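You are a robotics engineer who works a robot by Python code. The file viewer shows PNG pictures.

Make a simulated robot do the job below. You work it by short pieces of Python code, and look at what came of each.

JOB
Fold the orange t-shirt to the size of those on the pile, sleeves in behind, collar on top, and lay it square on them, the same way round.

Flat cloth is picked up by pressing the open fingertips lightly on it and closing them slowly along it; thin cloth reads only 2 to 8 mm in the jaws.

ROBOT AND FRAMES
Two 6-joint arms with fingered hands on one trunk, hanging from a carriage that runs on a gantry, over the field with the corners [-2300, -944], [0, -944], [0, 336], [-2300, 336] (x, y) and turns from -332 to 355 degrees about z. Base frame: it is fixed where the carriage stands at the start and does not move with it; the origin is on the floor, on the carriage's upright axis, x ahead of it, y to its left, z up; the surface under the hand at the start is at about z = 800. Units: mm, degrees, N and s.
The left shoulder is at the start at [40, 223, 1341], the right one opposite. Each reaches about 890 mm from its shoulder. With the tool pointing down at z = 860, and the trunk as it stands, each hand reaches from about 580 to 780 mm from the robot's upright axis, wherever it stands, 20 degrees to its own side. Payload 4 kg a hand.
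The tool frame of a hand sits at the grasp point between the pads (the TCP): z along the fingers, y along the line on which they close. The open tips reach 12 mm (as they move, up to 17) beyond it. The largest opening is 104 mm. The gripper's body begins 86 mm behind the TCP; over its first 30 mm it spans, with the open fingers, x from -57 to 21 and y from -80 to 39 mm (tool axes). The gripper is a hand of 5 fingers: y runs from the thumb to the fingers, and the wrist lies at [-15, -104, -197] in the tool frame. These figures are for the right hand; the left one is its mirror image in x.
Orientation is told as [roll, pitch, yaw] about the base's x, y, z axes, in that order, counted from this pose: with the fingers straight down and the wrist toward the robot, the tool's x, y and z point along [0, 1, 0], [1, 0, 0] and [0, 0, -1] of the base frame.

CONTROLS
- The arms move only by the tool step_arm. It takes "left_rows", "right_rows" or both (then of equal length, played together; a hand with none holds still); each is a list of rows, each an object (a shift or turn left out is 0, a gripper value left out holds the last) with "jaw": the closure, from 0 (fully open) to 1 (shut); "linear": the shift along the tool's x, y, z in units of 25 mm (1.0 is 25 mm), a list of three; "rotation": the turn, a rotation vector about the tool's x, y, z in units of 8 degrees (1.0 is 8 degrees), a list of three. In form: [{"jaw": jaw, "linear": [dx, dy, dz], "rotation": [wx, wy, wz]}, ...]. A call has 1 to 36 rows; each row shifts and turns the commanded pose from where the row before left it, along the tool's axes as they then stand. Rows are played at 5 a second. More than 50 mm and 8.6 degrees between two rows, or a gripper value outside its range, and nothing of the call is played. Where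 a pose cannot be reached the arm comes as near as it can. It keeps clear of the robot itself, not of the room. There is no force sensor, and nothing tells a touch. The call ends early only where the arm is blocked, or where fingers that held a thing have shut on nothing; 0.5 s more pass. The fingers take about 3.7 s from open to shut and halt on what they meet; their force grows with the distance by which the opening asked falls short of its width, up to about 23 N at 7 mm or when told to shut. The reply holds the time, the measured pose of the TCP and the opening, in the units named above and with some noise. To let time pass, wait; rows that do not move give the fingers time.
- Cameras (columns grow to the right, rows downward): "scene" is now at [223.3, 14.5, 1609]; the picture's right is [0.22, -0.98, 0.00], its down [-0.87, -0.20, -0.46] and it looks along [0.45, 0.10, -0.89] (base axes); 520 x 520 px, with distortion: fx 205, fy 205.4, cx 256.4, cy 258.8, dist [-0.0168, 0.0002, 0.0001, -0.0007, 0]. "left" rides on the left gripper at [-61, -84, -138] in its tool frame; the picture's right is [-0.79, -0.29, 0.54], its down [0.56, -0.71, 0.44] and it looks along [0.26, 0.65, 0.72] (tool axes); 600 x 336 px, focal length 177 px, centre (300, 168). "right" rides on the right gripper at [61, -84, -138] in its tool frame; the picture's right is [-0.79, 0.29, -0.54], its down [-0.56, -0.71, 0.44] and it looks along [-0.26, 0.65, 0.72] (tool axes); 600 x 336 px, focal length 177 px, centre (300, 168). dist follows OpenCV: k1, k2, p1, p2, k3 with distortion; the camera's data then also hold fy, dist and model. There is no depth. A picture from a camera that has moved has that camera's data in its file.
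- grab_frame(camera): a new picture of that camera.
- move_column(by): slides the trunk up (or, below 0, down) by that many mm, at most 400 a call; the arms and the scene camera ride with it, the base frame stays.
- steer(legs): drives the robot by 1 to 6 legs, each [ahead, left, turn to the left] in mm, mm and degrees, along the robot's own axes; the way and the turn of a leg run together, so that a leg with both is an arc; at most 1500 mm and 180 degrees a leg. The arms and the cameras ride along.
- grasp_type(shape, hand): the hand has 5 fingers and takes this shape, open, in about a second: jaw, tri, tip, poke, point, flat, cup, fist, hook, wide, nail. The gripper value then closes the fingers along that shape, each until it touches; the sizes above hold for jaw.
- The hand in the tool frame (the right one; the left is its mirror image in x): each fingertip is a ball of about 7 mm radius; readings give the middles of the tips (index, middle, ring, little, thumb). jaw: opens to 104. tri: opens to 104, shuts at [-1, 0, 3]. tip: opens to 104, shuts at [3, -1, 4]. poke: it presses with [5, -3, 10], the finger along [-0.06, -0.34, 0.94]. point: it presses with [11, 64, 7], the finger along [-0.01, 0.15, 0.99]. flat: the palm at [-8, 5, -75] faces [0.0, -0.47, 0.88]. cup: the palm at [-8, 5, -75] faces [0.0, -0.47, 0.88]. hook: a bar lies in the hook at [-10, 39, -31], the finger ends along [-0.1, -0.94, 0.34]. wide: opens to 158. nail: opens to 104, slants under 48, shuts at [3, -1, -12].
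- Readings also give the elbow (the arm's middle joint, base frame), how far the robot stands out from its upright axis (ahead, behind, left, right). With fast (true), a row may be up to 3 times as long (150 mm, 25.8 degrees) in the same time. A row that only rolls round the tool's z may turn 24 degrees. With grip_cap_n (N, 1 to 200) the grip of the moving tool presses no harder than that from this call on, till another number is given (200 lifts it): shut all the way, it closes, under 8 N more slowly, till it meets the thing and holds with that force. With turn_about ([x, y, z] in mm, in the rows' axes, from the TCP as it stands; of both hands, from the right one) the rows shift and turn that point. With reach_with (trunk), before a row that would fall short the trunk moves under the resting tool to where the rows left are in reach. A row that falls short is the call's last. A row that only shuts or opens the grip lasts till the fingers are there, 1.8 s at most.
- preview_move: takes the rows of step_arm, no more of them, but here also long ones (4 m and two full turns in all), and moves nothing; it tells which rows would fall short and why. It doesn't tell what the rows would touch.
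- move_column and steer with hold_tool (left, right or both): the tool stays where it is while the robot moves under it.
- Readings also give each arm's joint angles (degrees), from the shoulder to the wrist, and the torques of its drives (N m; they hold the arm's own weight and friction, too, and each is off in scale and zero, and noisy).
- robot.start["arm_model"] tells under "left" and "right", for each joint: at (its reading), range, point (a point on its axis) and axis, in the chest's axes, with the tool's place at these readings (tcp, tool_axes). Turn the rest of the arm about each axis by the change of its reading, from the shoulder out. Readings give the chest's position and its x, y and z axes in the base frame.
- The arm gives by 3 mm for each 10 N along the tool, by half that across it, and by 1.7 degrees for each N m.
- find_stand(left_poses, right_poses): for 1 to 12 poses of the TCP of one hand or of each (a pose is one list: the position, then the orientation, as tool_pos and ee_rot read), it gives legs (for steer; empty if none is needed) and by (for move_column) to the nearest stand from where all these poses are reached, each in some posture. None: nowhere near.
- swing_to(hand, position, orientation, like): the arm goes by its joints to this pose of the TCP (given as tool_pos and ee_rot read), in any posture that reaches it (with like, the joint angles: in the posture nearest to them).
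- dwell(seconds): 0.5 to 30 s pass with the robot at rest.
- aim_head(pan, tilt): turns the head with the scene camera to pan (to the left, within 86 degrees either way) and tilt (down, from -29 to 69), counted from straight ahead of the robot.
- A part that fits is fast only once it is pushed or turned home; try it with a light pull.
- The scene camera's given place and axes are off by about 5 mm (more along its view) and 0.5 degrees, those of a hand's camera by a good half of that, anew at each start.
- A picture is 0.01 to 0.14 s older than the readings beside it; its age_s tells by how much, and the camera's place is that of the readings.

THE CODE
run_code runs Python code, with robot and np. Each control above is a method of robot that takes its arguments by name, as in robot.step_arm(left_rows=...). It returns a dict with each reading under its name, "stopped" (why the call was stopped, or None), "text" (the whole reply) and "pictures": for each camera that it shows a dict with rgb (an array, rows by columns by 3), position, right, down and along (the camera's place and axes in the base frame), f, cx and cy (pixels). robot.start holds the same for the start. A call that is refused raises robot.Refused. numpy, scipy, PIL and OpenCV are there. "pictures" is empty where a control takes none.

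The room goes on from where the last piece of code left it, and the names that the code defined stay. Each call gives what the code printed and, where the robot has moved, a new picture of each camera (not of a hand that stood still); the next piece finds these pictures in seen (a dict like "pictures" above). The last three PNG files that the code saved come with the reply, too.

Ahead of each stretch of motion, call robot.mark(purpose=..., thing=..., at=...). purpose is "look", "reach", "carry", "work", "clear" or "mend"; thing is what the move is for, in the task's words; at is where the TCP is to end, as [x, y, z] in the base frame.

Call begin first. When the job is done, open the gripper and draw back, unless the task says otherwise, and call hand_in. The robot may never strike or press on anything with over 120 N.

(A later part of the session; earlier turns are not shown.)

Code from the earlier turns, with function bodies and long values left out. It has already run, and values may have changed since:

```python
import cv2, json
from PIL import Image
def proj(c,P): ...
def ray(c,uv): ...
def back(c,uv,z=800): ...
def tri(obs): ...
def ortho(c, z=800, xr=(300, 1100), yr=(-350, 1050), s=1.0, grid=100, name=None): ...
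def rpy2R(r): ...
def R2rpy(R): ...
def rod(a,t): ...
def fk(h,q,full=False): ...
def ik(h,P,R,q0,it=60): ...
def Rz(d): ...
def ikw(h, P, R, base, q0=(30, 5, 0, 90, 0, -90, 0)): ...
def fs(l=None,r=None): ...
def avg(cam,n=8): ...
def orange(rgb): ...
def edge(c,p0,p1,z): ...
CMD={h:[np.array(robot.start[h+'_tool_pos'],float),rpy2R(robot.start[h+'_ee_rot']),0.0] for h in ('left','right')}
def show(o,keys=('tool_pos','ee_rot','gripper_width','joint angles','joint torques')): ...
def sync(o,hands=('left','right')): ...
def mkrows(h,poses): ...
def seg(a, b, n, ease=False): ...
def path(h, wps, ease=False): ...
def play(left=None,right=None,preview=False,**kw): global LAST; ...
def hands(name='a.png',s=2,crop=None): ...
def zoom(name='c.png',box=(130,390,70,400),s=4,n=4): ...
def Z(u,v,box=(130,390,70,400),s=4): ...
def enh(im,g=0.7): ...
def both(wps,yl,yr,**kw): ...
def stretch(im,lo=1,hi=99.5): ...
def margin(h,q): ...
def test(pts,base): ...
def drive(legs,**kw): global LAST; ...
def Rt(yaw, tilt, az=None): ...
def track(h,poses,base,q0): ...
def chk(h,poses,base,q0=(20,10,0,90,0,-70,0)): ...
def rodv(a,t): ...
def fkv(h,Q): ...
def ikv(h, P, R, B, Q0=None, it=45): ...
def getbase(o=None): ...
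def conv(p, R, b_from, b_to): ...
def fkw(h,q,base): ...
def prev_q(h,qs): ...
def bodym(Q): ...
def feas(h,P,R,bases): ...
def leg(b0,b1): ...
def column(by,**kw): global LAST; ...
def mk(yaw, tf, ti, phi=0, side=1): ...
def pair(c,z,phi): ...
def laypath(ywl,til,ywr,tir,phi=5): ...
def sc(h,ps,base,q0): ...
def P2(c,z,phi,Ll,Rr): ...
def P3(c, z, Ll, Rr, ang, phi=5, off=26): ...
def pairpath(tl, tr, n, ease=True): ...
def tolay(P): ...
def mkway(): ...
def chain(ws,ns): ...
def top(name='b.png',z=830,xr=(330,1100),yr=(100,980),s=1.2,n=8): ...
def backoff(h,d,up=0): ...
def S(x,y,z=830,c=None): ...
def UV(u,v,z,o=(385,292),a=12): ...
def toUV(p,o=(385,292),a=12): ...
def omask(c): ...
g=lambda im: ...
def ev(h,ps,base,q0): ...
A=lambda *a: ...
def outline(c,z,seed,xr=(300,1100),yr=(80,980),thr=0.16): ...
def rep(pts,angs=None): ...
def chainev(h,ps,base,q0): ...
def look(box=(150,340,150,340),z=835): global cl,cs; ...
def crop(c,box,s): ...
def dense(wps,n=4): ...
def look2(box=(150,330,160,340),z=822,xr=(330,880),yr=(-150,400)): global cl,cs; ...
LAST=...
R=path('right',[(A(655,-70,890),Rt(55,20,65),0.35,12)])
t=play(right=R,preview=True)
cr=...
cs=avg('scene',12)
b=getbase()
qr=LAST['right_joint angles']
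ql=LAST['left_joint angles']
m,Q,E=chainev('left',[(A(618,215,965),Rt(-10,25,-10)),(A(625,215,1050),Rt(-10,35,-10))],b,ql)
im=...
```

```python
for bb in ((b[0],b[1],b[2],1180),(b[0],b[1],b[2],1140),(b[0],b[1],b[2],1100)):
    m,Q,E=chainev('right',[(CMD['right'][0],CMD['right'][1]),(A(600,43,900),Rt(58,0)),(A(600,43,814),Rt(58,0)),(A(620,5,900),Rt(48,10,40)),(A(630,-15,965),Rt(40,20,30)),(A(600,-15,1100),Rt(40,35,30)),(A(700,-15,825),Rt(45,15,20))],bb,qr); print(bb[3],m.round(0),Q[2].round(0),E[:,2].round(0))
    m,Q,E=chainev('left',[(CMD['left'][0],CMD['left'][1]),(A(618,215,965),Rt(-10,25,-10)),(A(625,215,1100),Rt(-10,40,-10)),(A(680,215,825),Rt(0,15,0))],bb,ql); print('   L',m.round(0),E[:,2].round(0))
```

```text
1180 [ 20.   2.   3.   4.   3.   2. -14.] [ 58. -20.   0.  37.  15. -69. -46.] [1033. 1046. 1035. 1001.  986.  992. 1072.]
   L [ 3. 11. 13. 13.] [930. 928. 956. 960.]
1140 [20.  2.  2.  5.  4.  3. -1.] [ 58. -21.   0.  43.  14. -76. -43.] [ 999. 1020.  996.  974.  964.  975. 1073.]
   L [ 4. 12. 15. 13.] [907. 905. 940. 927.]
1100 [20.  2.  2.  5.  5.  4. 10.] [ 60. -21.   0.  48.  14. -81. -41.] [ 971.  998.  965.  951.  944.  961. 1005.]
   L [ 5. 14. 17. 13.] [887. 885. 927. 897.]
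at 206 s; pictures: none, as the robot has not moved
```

```python
robot.mark(purpose='mend',thing='folded orange t-shirt, right collar corner',at=[599,40,814])
o=column(-105,hold_tool='both'); show(o)
R=path('right',[(A(612,5,905),Rt(58,6,65),0.35,4),(A(599,40,895),Rt(58,0),0.35,3)])
L=path('left',[(A(618,208,962),Rt(-6,25,-8),None,7)])
t=play(L,R,preview=True); print(t[:200])
def lookR():
    global cr
    cr=avg('right',4); Image.fromarray(cv2.resize(np.clip((cr['rgb']/255.)**0.6*255,0,255).astype(np.uint8)[:,:400],None,fx=3.4,fy=3.4,interpolation=cv2.INTER_CUBIC)).save('a.png')
if 'fall short' not in t:
    o=play(L,R); show(o); lookR()
```

```text
t 208.0 stopped None base [-90.4, 18.9, -0.4] chest [-88.5, 20.1, 1135.6]
  left [617.4, 203.8, 966.0] [-3.8, -25.8, 7.7] 7.9 [41.0, -15.1, 0.0, 92.0, -19.3, -70.2, 6.9] [18.55, -3.9, 0.71, 6.88, -0.63, 1.59, -0.12] | cmd [617.4 203.8 966. ]
  right [655.1, -70.2, 890.8] [3.7, -19.8, 54.4] 69.6 [61.2, -3.1, 0.0, 50.3, 44.1, -76.5, -48.5] [21.32, -1.03, 0.25, 6.74, 0.25, 0.64, -0.01] | cmd [655.1 -70.2 890.8]
every row is in reach
left fingertips at the last pose, as now bent (base frame): [[632.0, 198.0, 964.0], [632.0, 216.0, 963.0], [632.0, 233.0, 966.0], [625.0, 252.0, 975.0], [612.0, 206.0, 957.0]]
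ri
t 210.5 stopped None base [-90.4, 18.9, -0.4] chest [-88.5, 20.0, 1135.6]
  left [619.2, 207.4, 961.3] [-1.1, -25.2, -5.6] 7.9 [41.5, -9.5, 0.0, 93.8, -3.5, -73.3, -4.1] [19.44, -2.92, 0.7, 7.07, -0.51, 1.58, -0.09] | cmd [618. 208. 962.]
  right [599.6, 40.0, 894.2] [-0.1, -0.1, 57.9] 69.6 [62.2, -21.2, 0.0, 51.2, 14.0, -86.4, -39.1] [20.12, -4.59, 0.34, 7.0, -0.33, 0.47, 0.07] | cmd [599.  40. 895.]
at 211 s; pictures: scene, right, left, a.png
```

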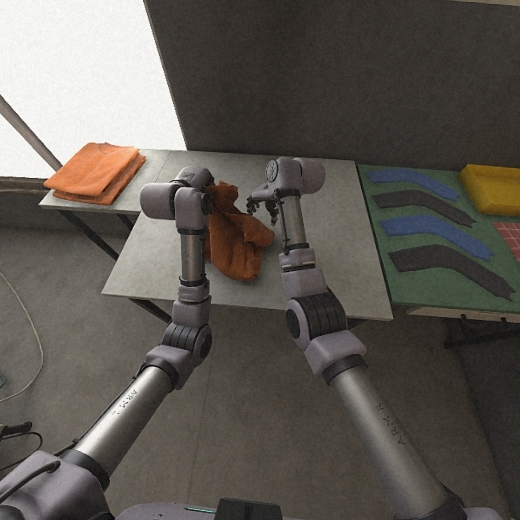

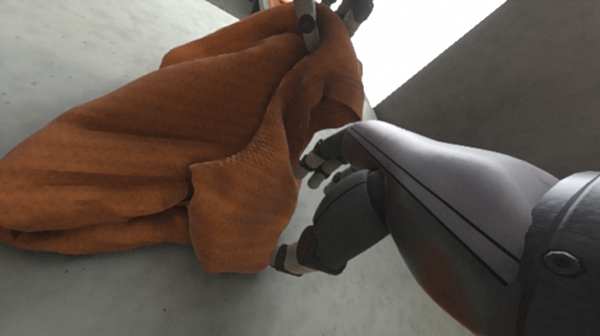

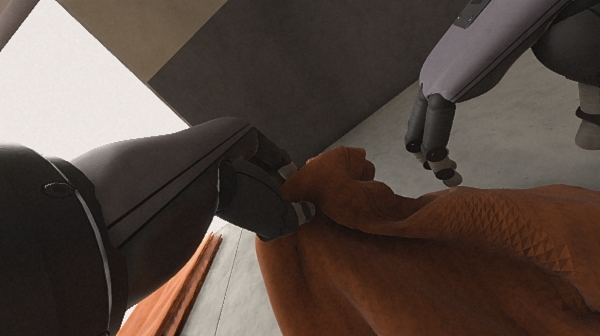

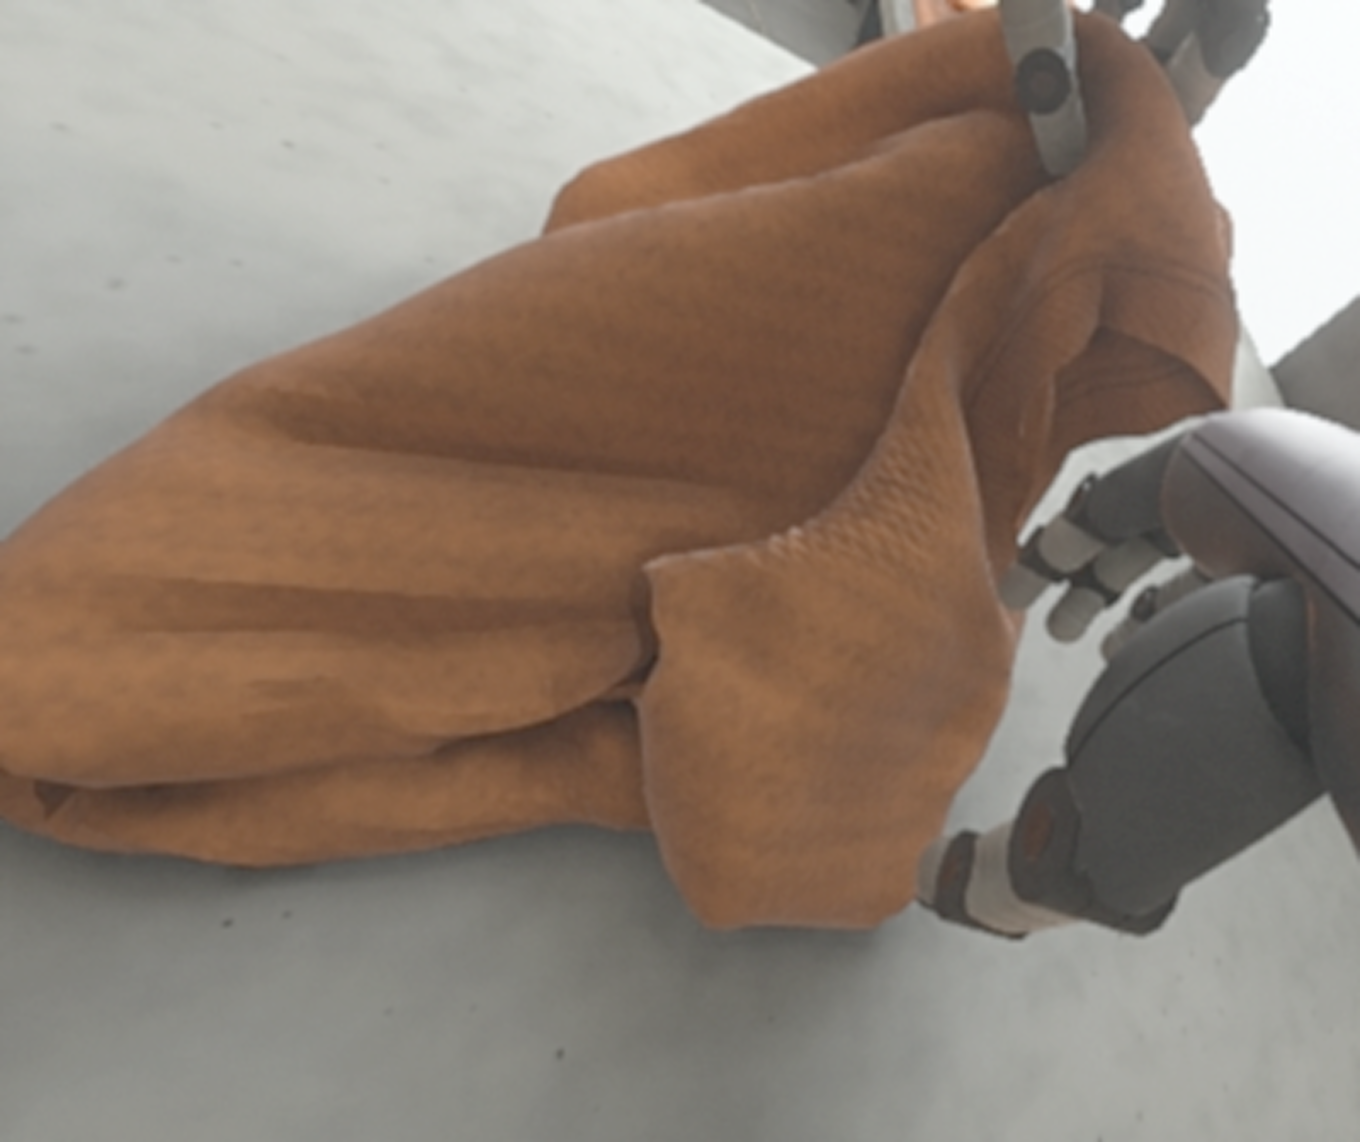

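```python
R=path('right',[(A(599,40,830),None,None,4),(A(599,40,815),None,None,3),(None,None,None,1)])
L=path('left',[(A(622,206,915),Rt(-6,20,-8),None,6),(None,None,None,2)])
t=play(L,R,preview=True); print(t[:100])
if 'fall short' not in t:
    o=play(L,R); show(o); lookR(); cs=avg('scene',8); Image.fromarray(crop(cs,(170,300,180,310),8)).save('c.png')
```

```text
every row is in reach
left fingertips at the last pose, as now bent (base frame): [[636.0, 196.0, 91
t 213.5 stopped None base [-90.4, 18.9, -0.4] chest [-87.6, 20.5, 1135.7]
  left [622.8, 205.0, 914.7] [-0.6, -20.0, -5.9] 7.6 [40.4, -9.5, 0.0, 88.5, -4.3, -72.2, -4.0] [19.15, -3.32, 0.72, 7.61, -0.55, 1.39, -0.14] | cmd [622. 206. 915.]
  right [601.7, 42.9, 820.9] [0.1, -1.0, 57.9] 53.5 [58.1, -20.4, 0.0, 45.6, 14.9, -77.1, -43.2] [13.52, -0.97, 0.16, 2.62, -1.56, -0.62, -0.19] | cmd [599.  40. 815.]
at 213 s; pictures: scene, right, left, a.png, c.png
```

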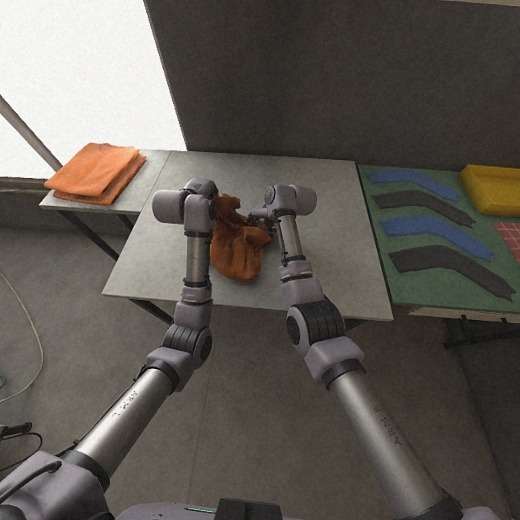

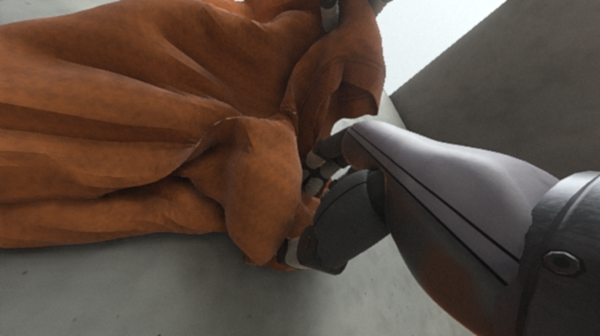

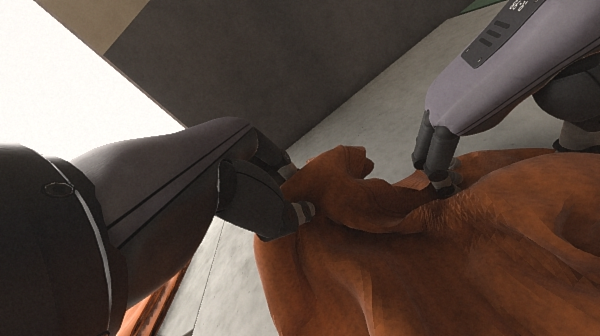

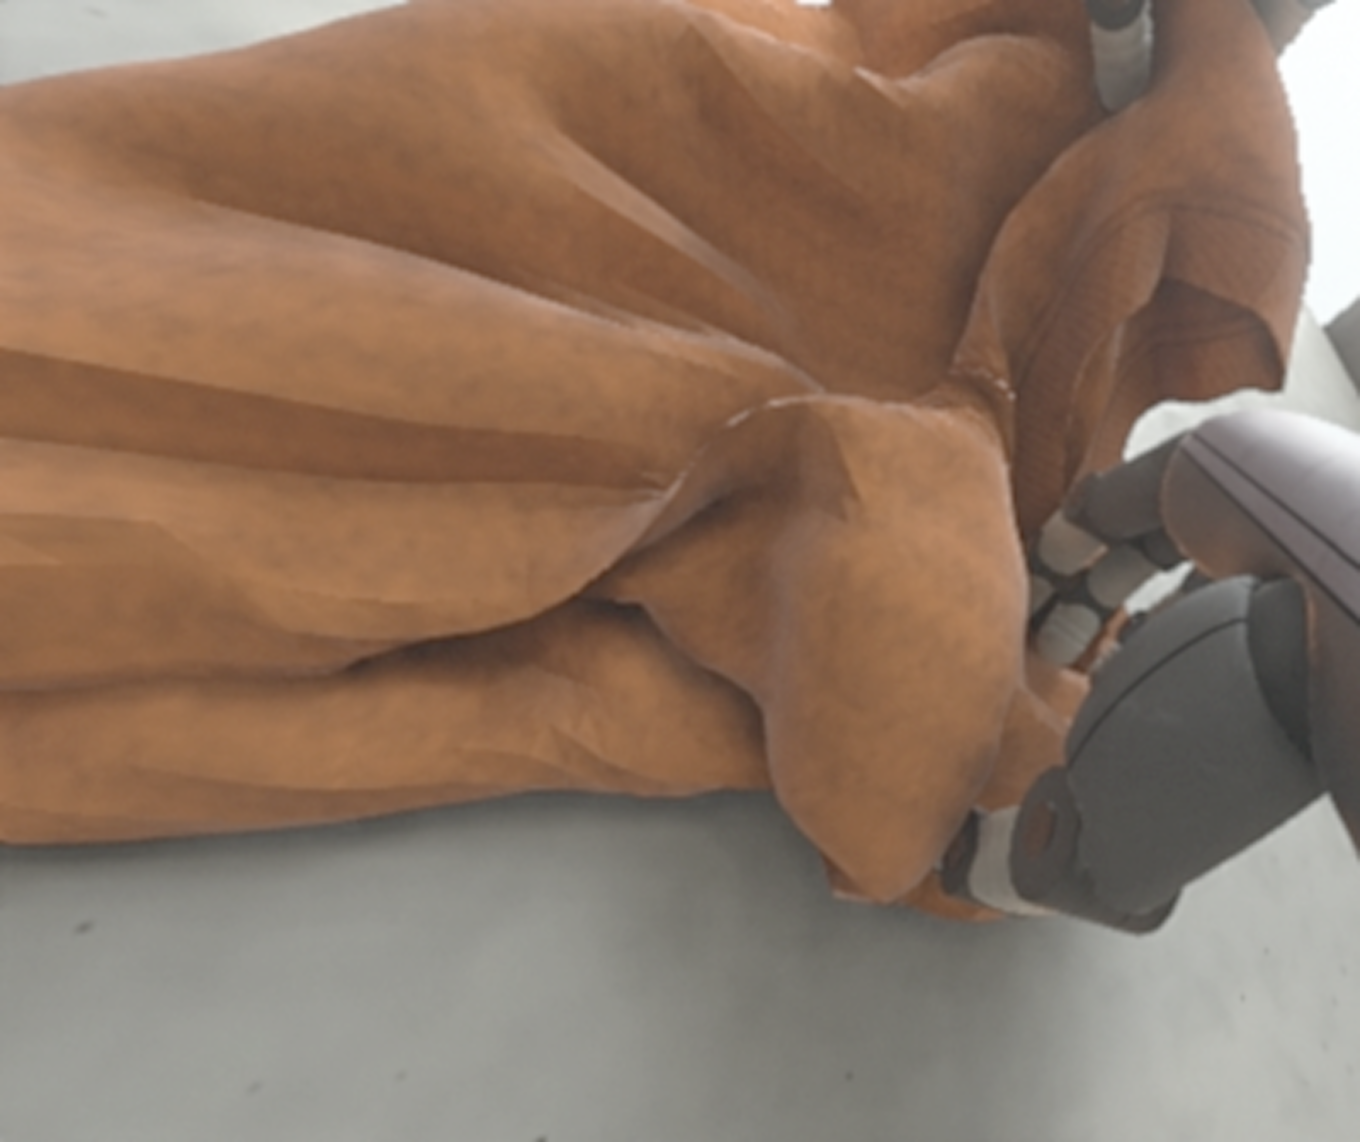

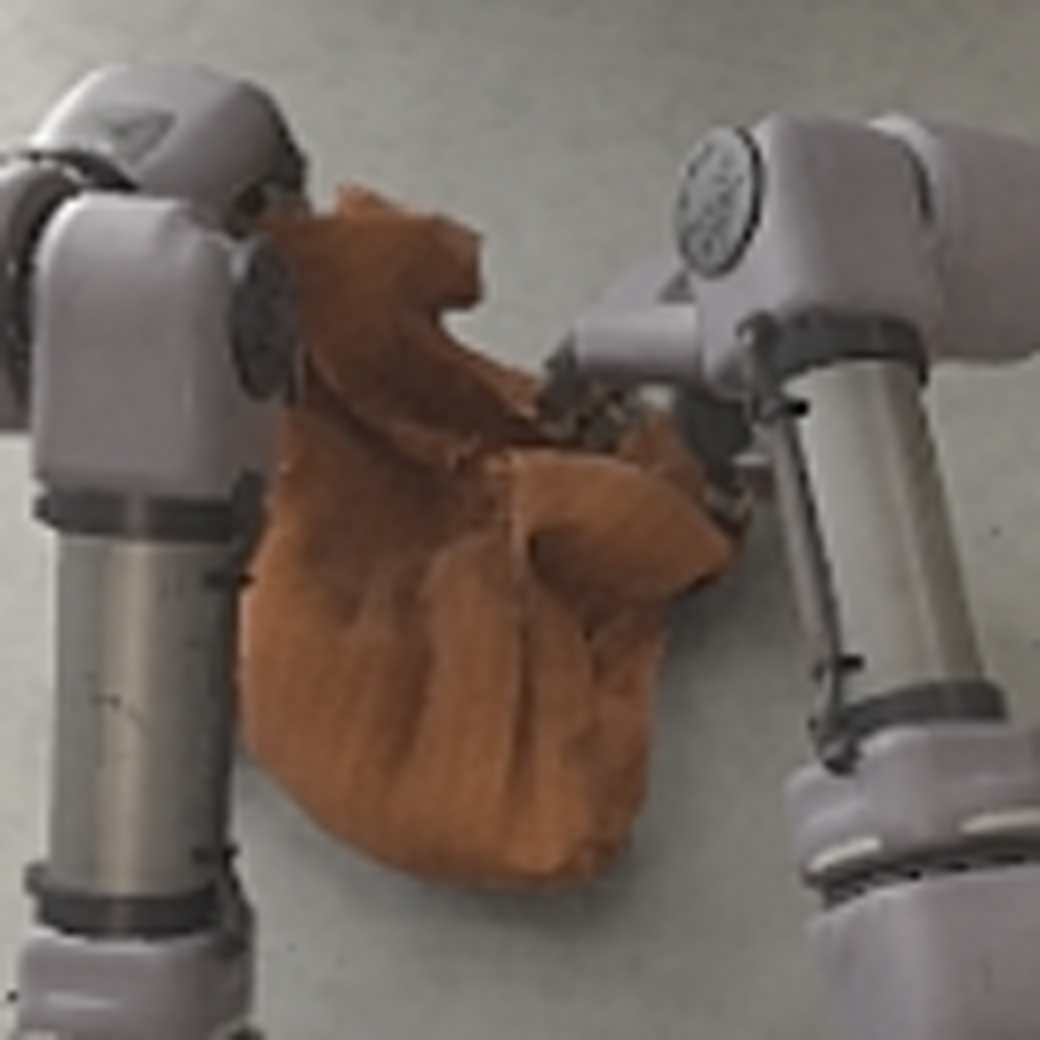

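```python
R=path('right',[(A(599,38,817.5),None,0.45,2),(A(597,34,816.5),None,1.0,14),(None,None,1.0,2)])
o=play(right=R); show(o); print(o['right_fingertips'])
R=path('right',[(A(610,20,860),Rt(54,5,40),None,3),(A(650,5,935),Rt(45,18,25),None,5)])
L=path('left',[(A(640,212,950),Rt(-4,22,-5),None,8)])
t=play(L,R,preview=True); print(t[:100])
if 'fall short' not in t and o['right_gripper_width']>2.5:
    o=play(L,R); show(o); hands(); cs=avg('scene',8); Image.fromarray(crop(cs,(150,300,170,320),7)).save('c.png')
```

```text
t 218.8 stopped None base [-90.4, 18.9, -0.4] chest [-87.6, 20.2, 1135.7]
  left [622.6, 204.3, 914.7] [-0.6, -20.0, -5.9] 7.6 [40.4, -9.6, 0.0, 88.5, -4.3, -72.2, -4.0] [19.74, -2.12, 0.91, 7.56, -0.62, 1.43, -0.07] | cmd [622. 206. 915.]
  right [599.7, 35.8, 819.8] [-0.1, -0.2, 57.8] 10.6 [57.5, -20.2, 0.0, 46.9, 14.3, -78.2, -43.1] [15.64, -2.85, 0.3, 3.87, -0.77, -0.49, -0.09] | cmd [597.   34.  816.5]
[[6.7, 15.0, 3.3], [-10.0, 11.9, 3.5], [-26.7, 8.0, 1.4], [-44.5, 8.8, -11.8], [1.0, -0.6, -0.8]]
every row is in reach
left fingertips at the last pose, as now bent (base frame): [[655.0, 203.0, 95
t 221.6 stopped None base [-90.4, 18.9, -0.4] chest [-88.4, 20.1, 1135.6]
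  left [640.8, 210.4, 949.8] [-0.5, -22.0, -3.7] 7.6 [45.0, -9.3, 0.0, 85.5, -6.1, -71.6, -1.7] [20.16, -1.56, 0.75, 7.59, -0.75, 1.4, -0.12] | cmd [640. 212. 950.]
  right [650.3, 6.1, 934.0] [-6.3, -16.6, 45.9] 7.6 [56.4, -18.3, 0.0, 64.5, 13.8, -73.6, -34.6] [20.38, -3.5, 0.17, 6.84, -0.54, 0.85, 0.02] | cmd [650.   5. 935.]
at 222 s; pictures: scene, right, left, a.png, c.png
```

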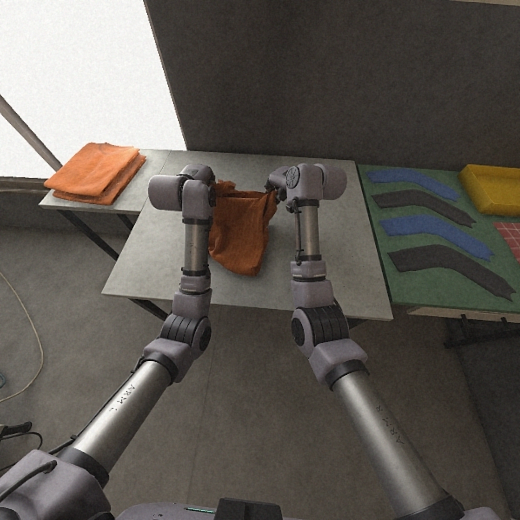

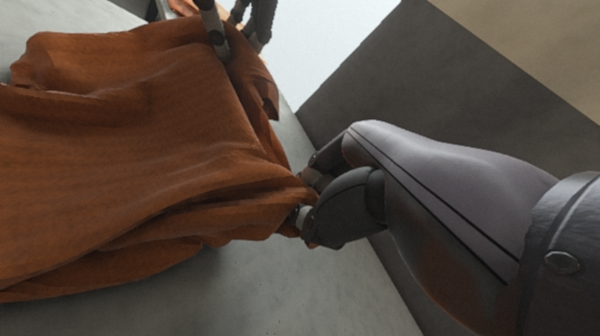

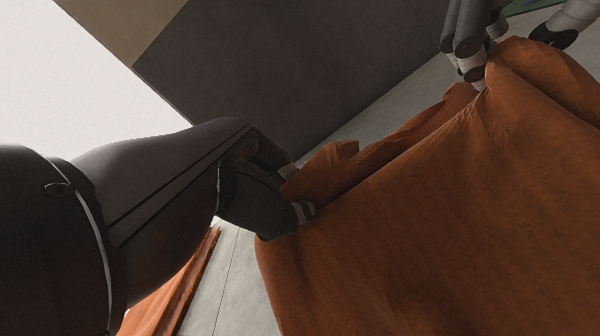

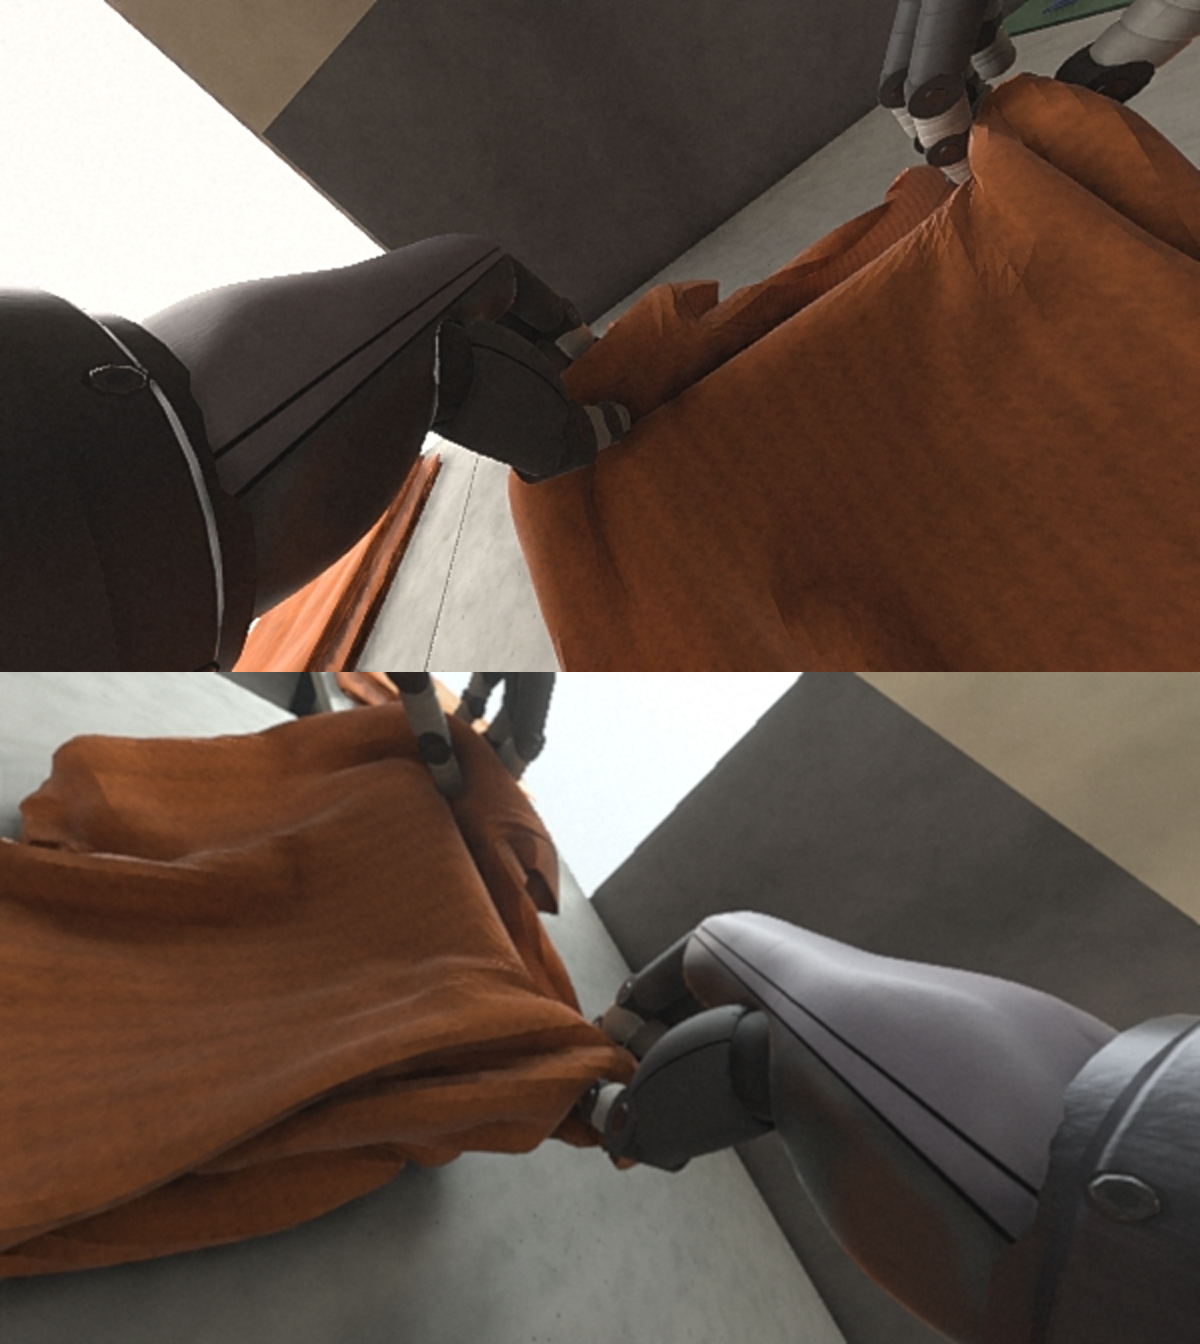

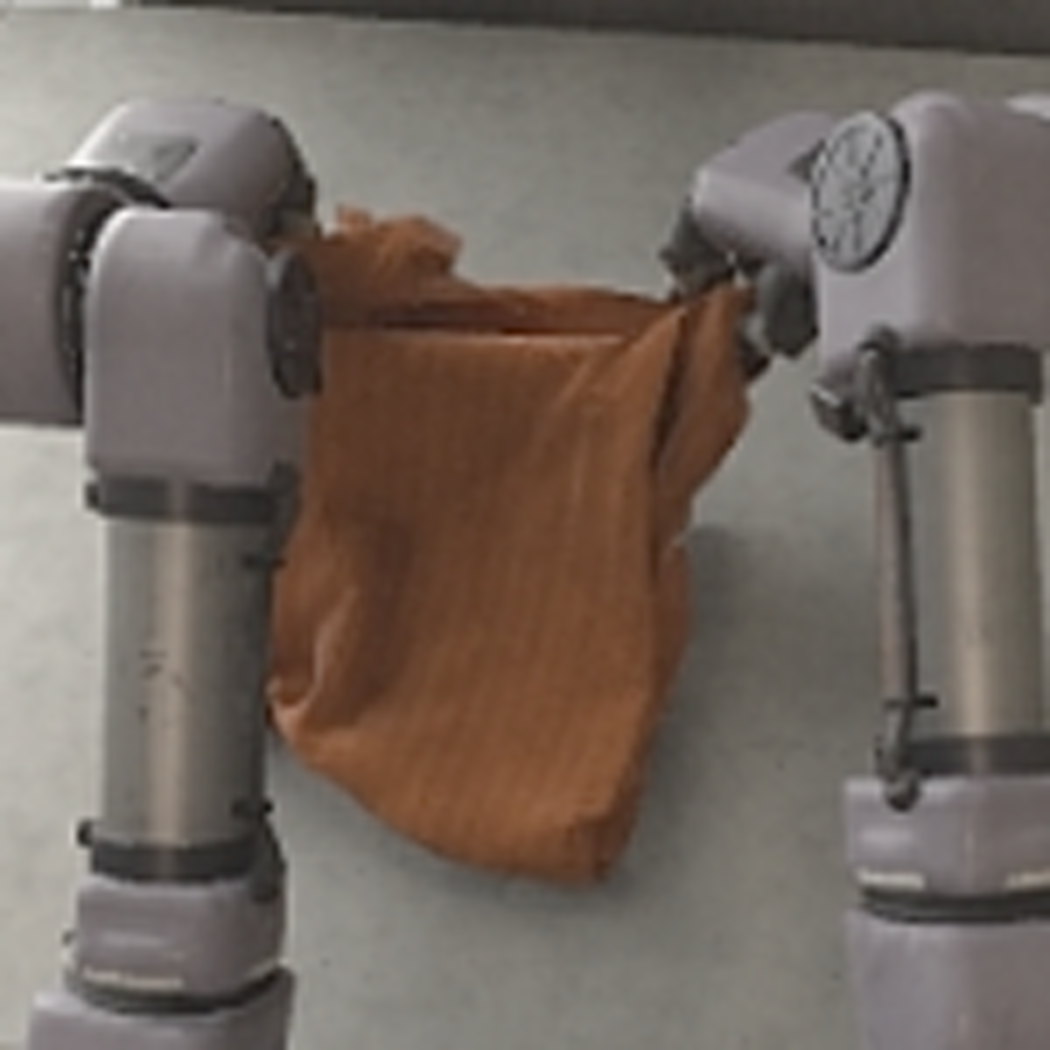

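```python
robot.mark(purpose='mend',thing='orange t-shirt, let it hang straight',at=[650,105,1200])
L=path('left',[(A(645,208,975),Rt(-2,35,-3),None,4)])
R=path('right',[(A(645,8,975),Rt(42,32,15),None,4)])
t=play(L,R,preview=True); print(t[:150])
if 'fall short' not in t:
    o=play(L,R)
    o=column(220); show(o); hands(); cs=avg('scene',8); Image.fromarray(crop(cs,(130,330,150,350),5)).save('c.png')
```

```text
right hand would fall short: row 4 (row 4: the arm would meet the robot's body; short by 4.0 mm and 1.0 degrees; another posture of the arm reaches th
at 222 s; pictures: scene
```

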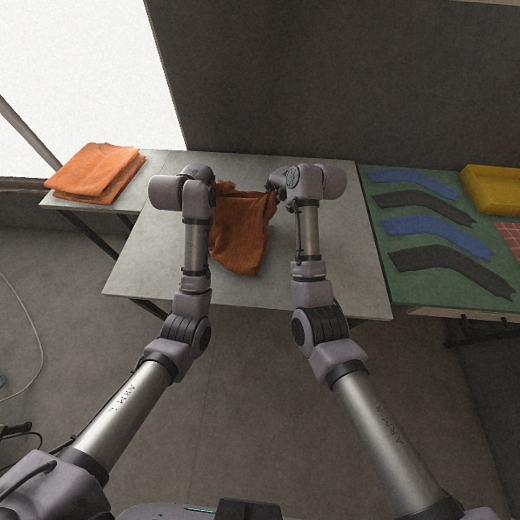

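```python
L=path('left',[(A(645,198,975),Rt(-2,35,-3),None,4)])
R=path('right',[(A(645,-2,975),Rt(45,32,35),None,4)])
t=play(L,R,preview=True); print(t[:150])
if 'fall short' not in t:
    o=play(L,R)
    o=column(220); show(o); hands(); cs=avg('scene',8); Image.fromarray(crop(cs,(130,330,150,350),5)).save('c.png')
```

```text
every row is in reach
left fingertips at the last pose, as now bent (base frame): [[659.0, 189.0, 979.0], [658.0, 206.0, 978.0], [654.0, 224.0, 981.0]
t 226.7 stopped None base [-90.4, 18.9, -0.4] chest [-88.5, 20.1, 1354.7]
  left [645.4, 196.8, 1193.6] [-0.6, -35.0, -1.7] 7.6 [40.2, -12.8, 0.0, 90.5, -10.7, -58.7, -1.2] [19.87, -3.44, 1.01, 7.97, -0.6, 1.53, -0.09] | cmd [ 645.4  196.8 1193.6]
  right [645.0, -0.4, 1193.1] [-6.2, -31.1, 46.7] 7.6 [50.3, -15.9, 0.0, 78.4, 24.1, -70.2, -36.0] [20.01, -3.67, 0.22, 6.93, -0.14, 0.91, 0.12] | cmd [ 645.    -0.4 1193.1]
at 228 s; pictures: scene, right, left, a.png, c.png
```

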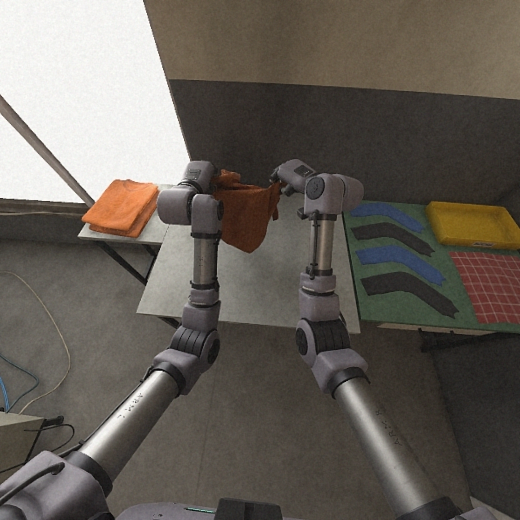

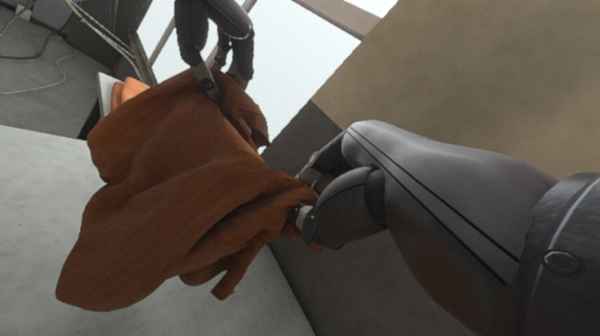

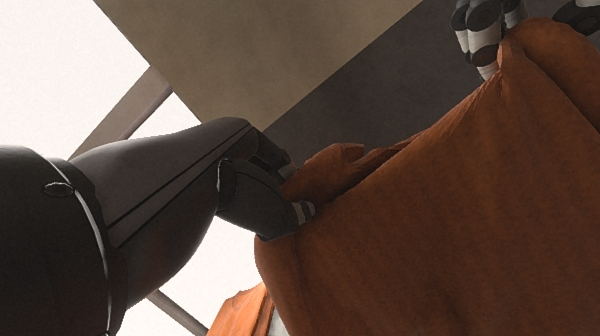

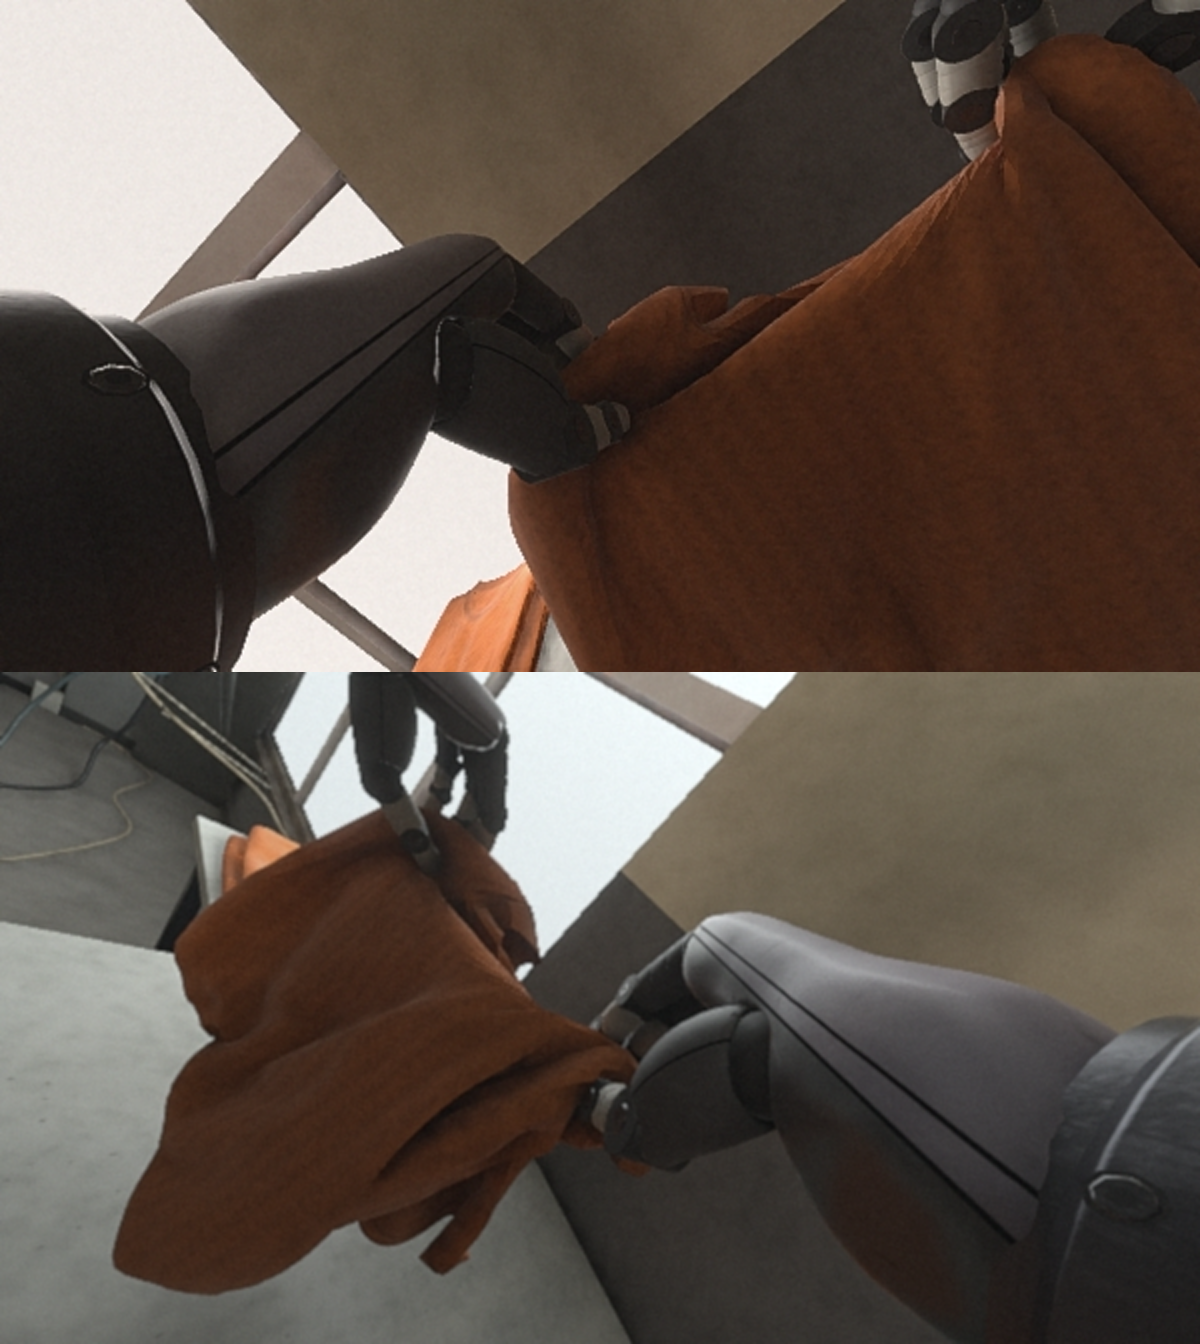

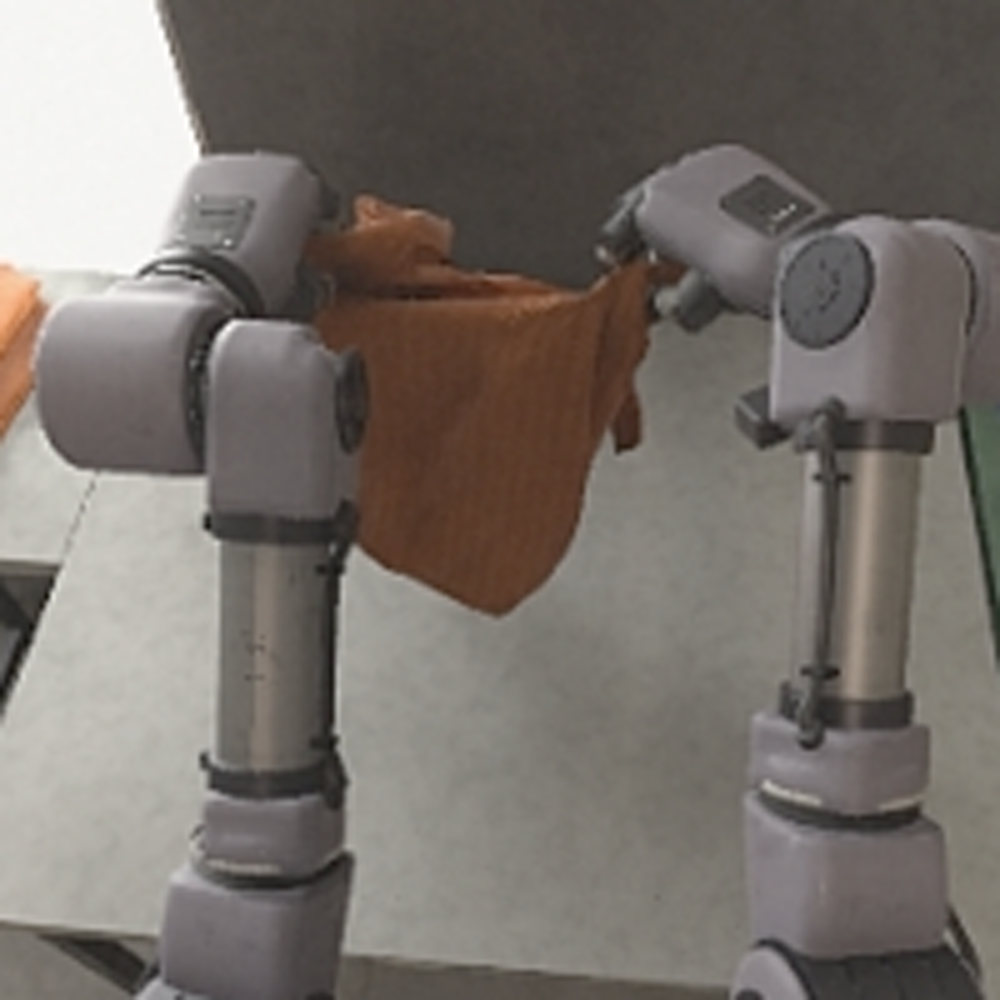

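```python
cr=avg('right',12); cs=avg('scene',12); cl=avg('left',6)
def enhc(c,box,s,gain=2.2):
    im=c['rgb'][box[0]:box[1],box[2]:box[3]].astype(float)*gain
    im=np.clip((np.clip(im,0,255)/255)**0.8*255,0,255).astype(np.uint8)
    return cv2.resize(im,None,fx=s,fy=s,interpolation=cv2.INTER_CUBIC)
Image.fromarray(enhc(cr,(50,330,40,350),4.4)).save('a.png')
Image.fromarray(enhc(cs,(155,265,190,310),10,1.7)).save('c.png')
print(tri([(cr,(57,297)),(cs,(249.5,253))]),tri([(cr,(221,299)),(cs,(275,219.5))]))
print(cr['position'])
```

```text
(array([559.8,  83.3, 934. ]), [array([ 3.5, -3.9]), array([0.6, 0.7])]) (array([701.3,  -7.9, 978.6]), [array([ 1.2, -1.9]), array([0.3, 0.6])])
[ 494.4  -50.  1261.1]
at 228 s; pictures: a.png, c.png
```

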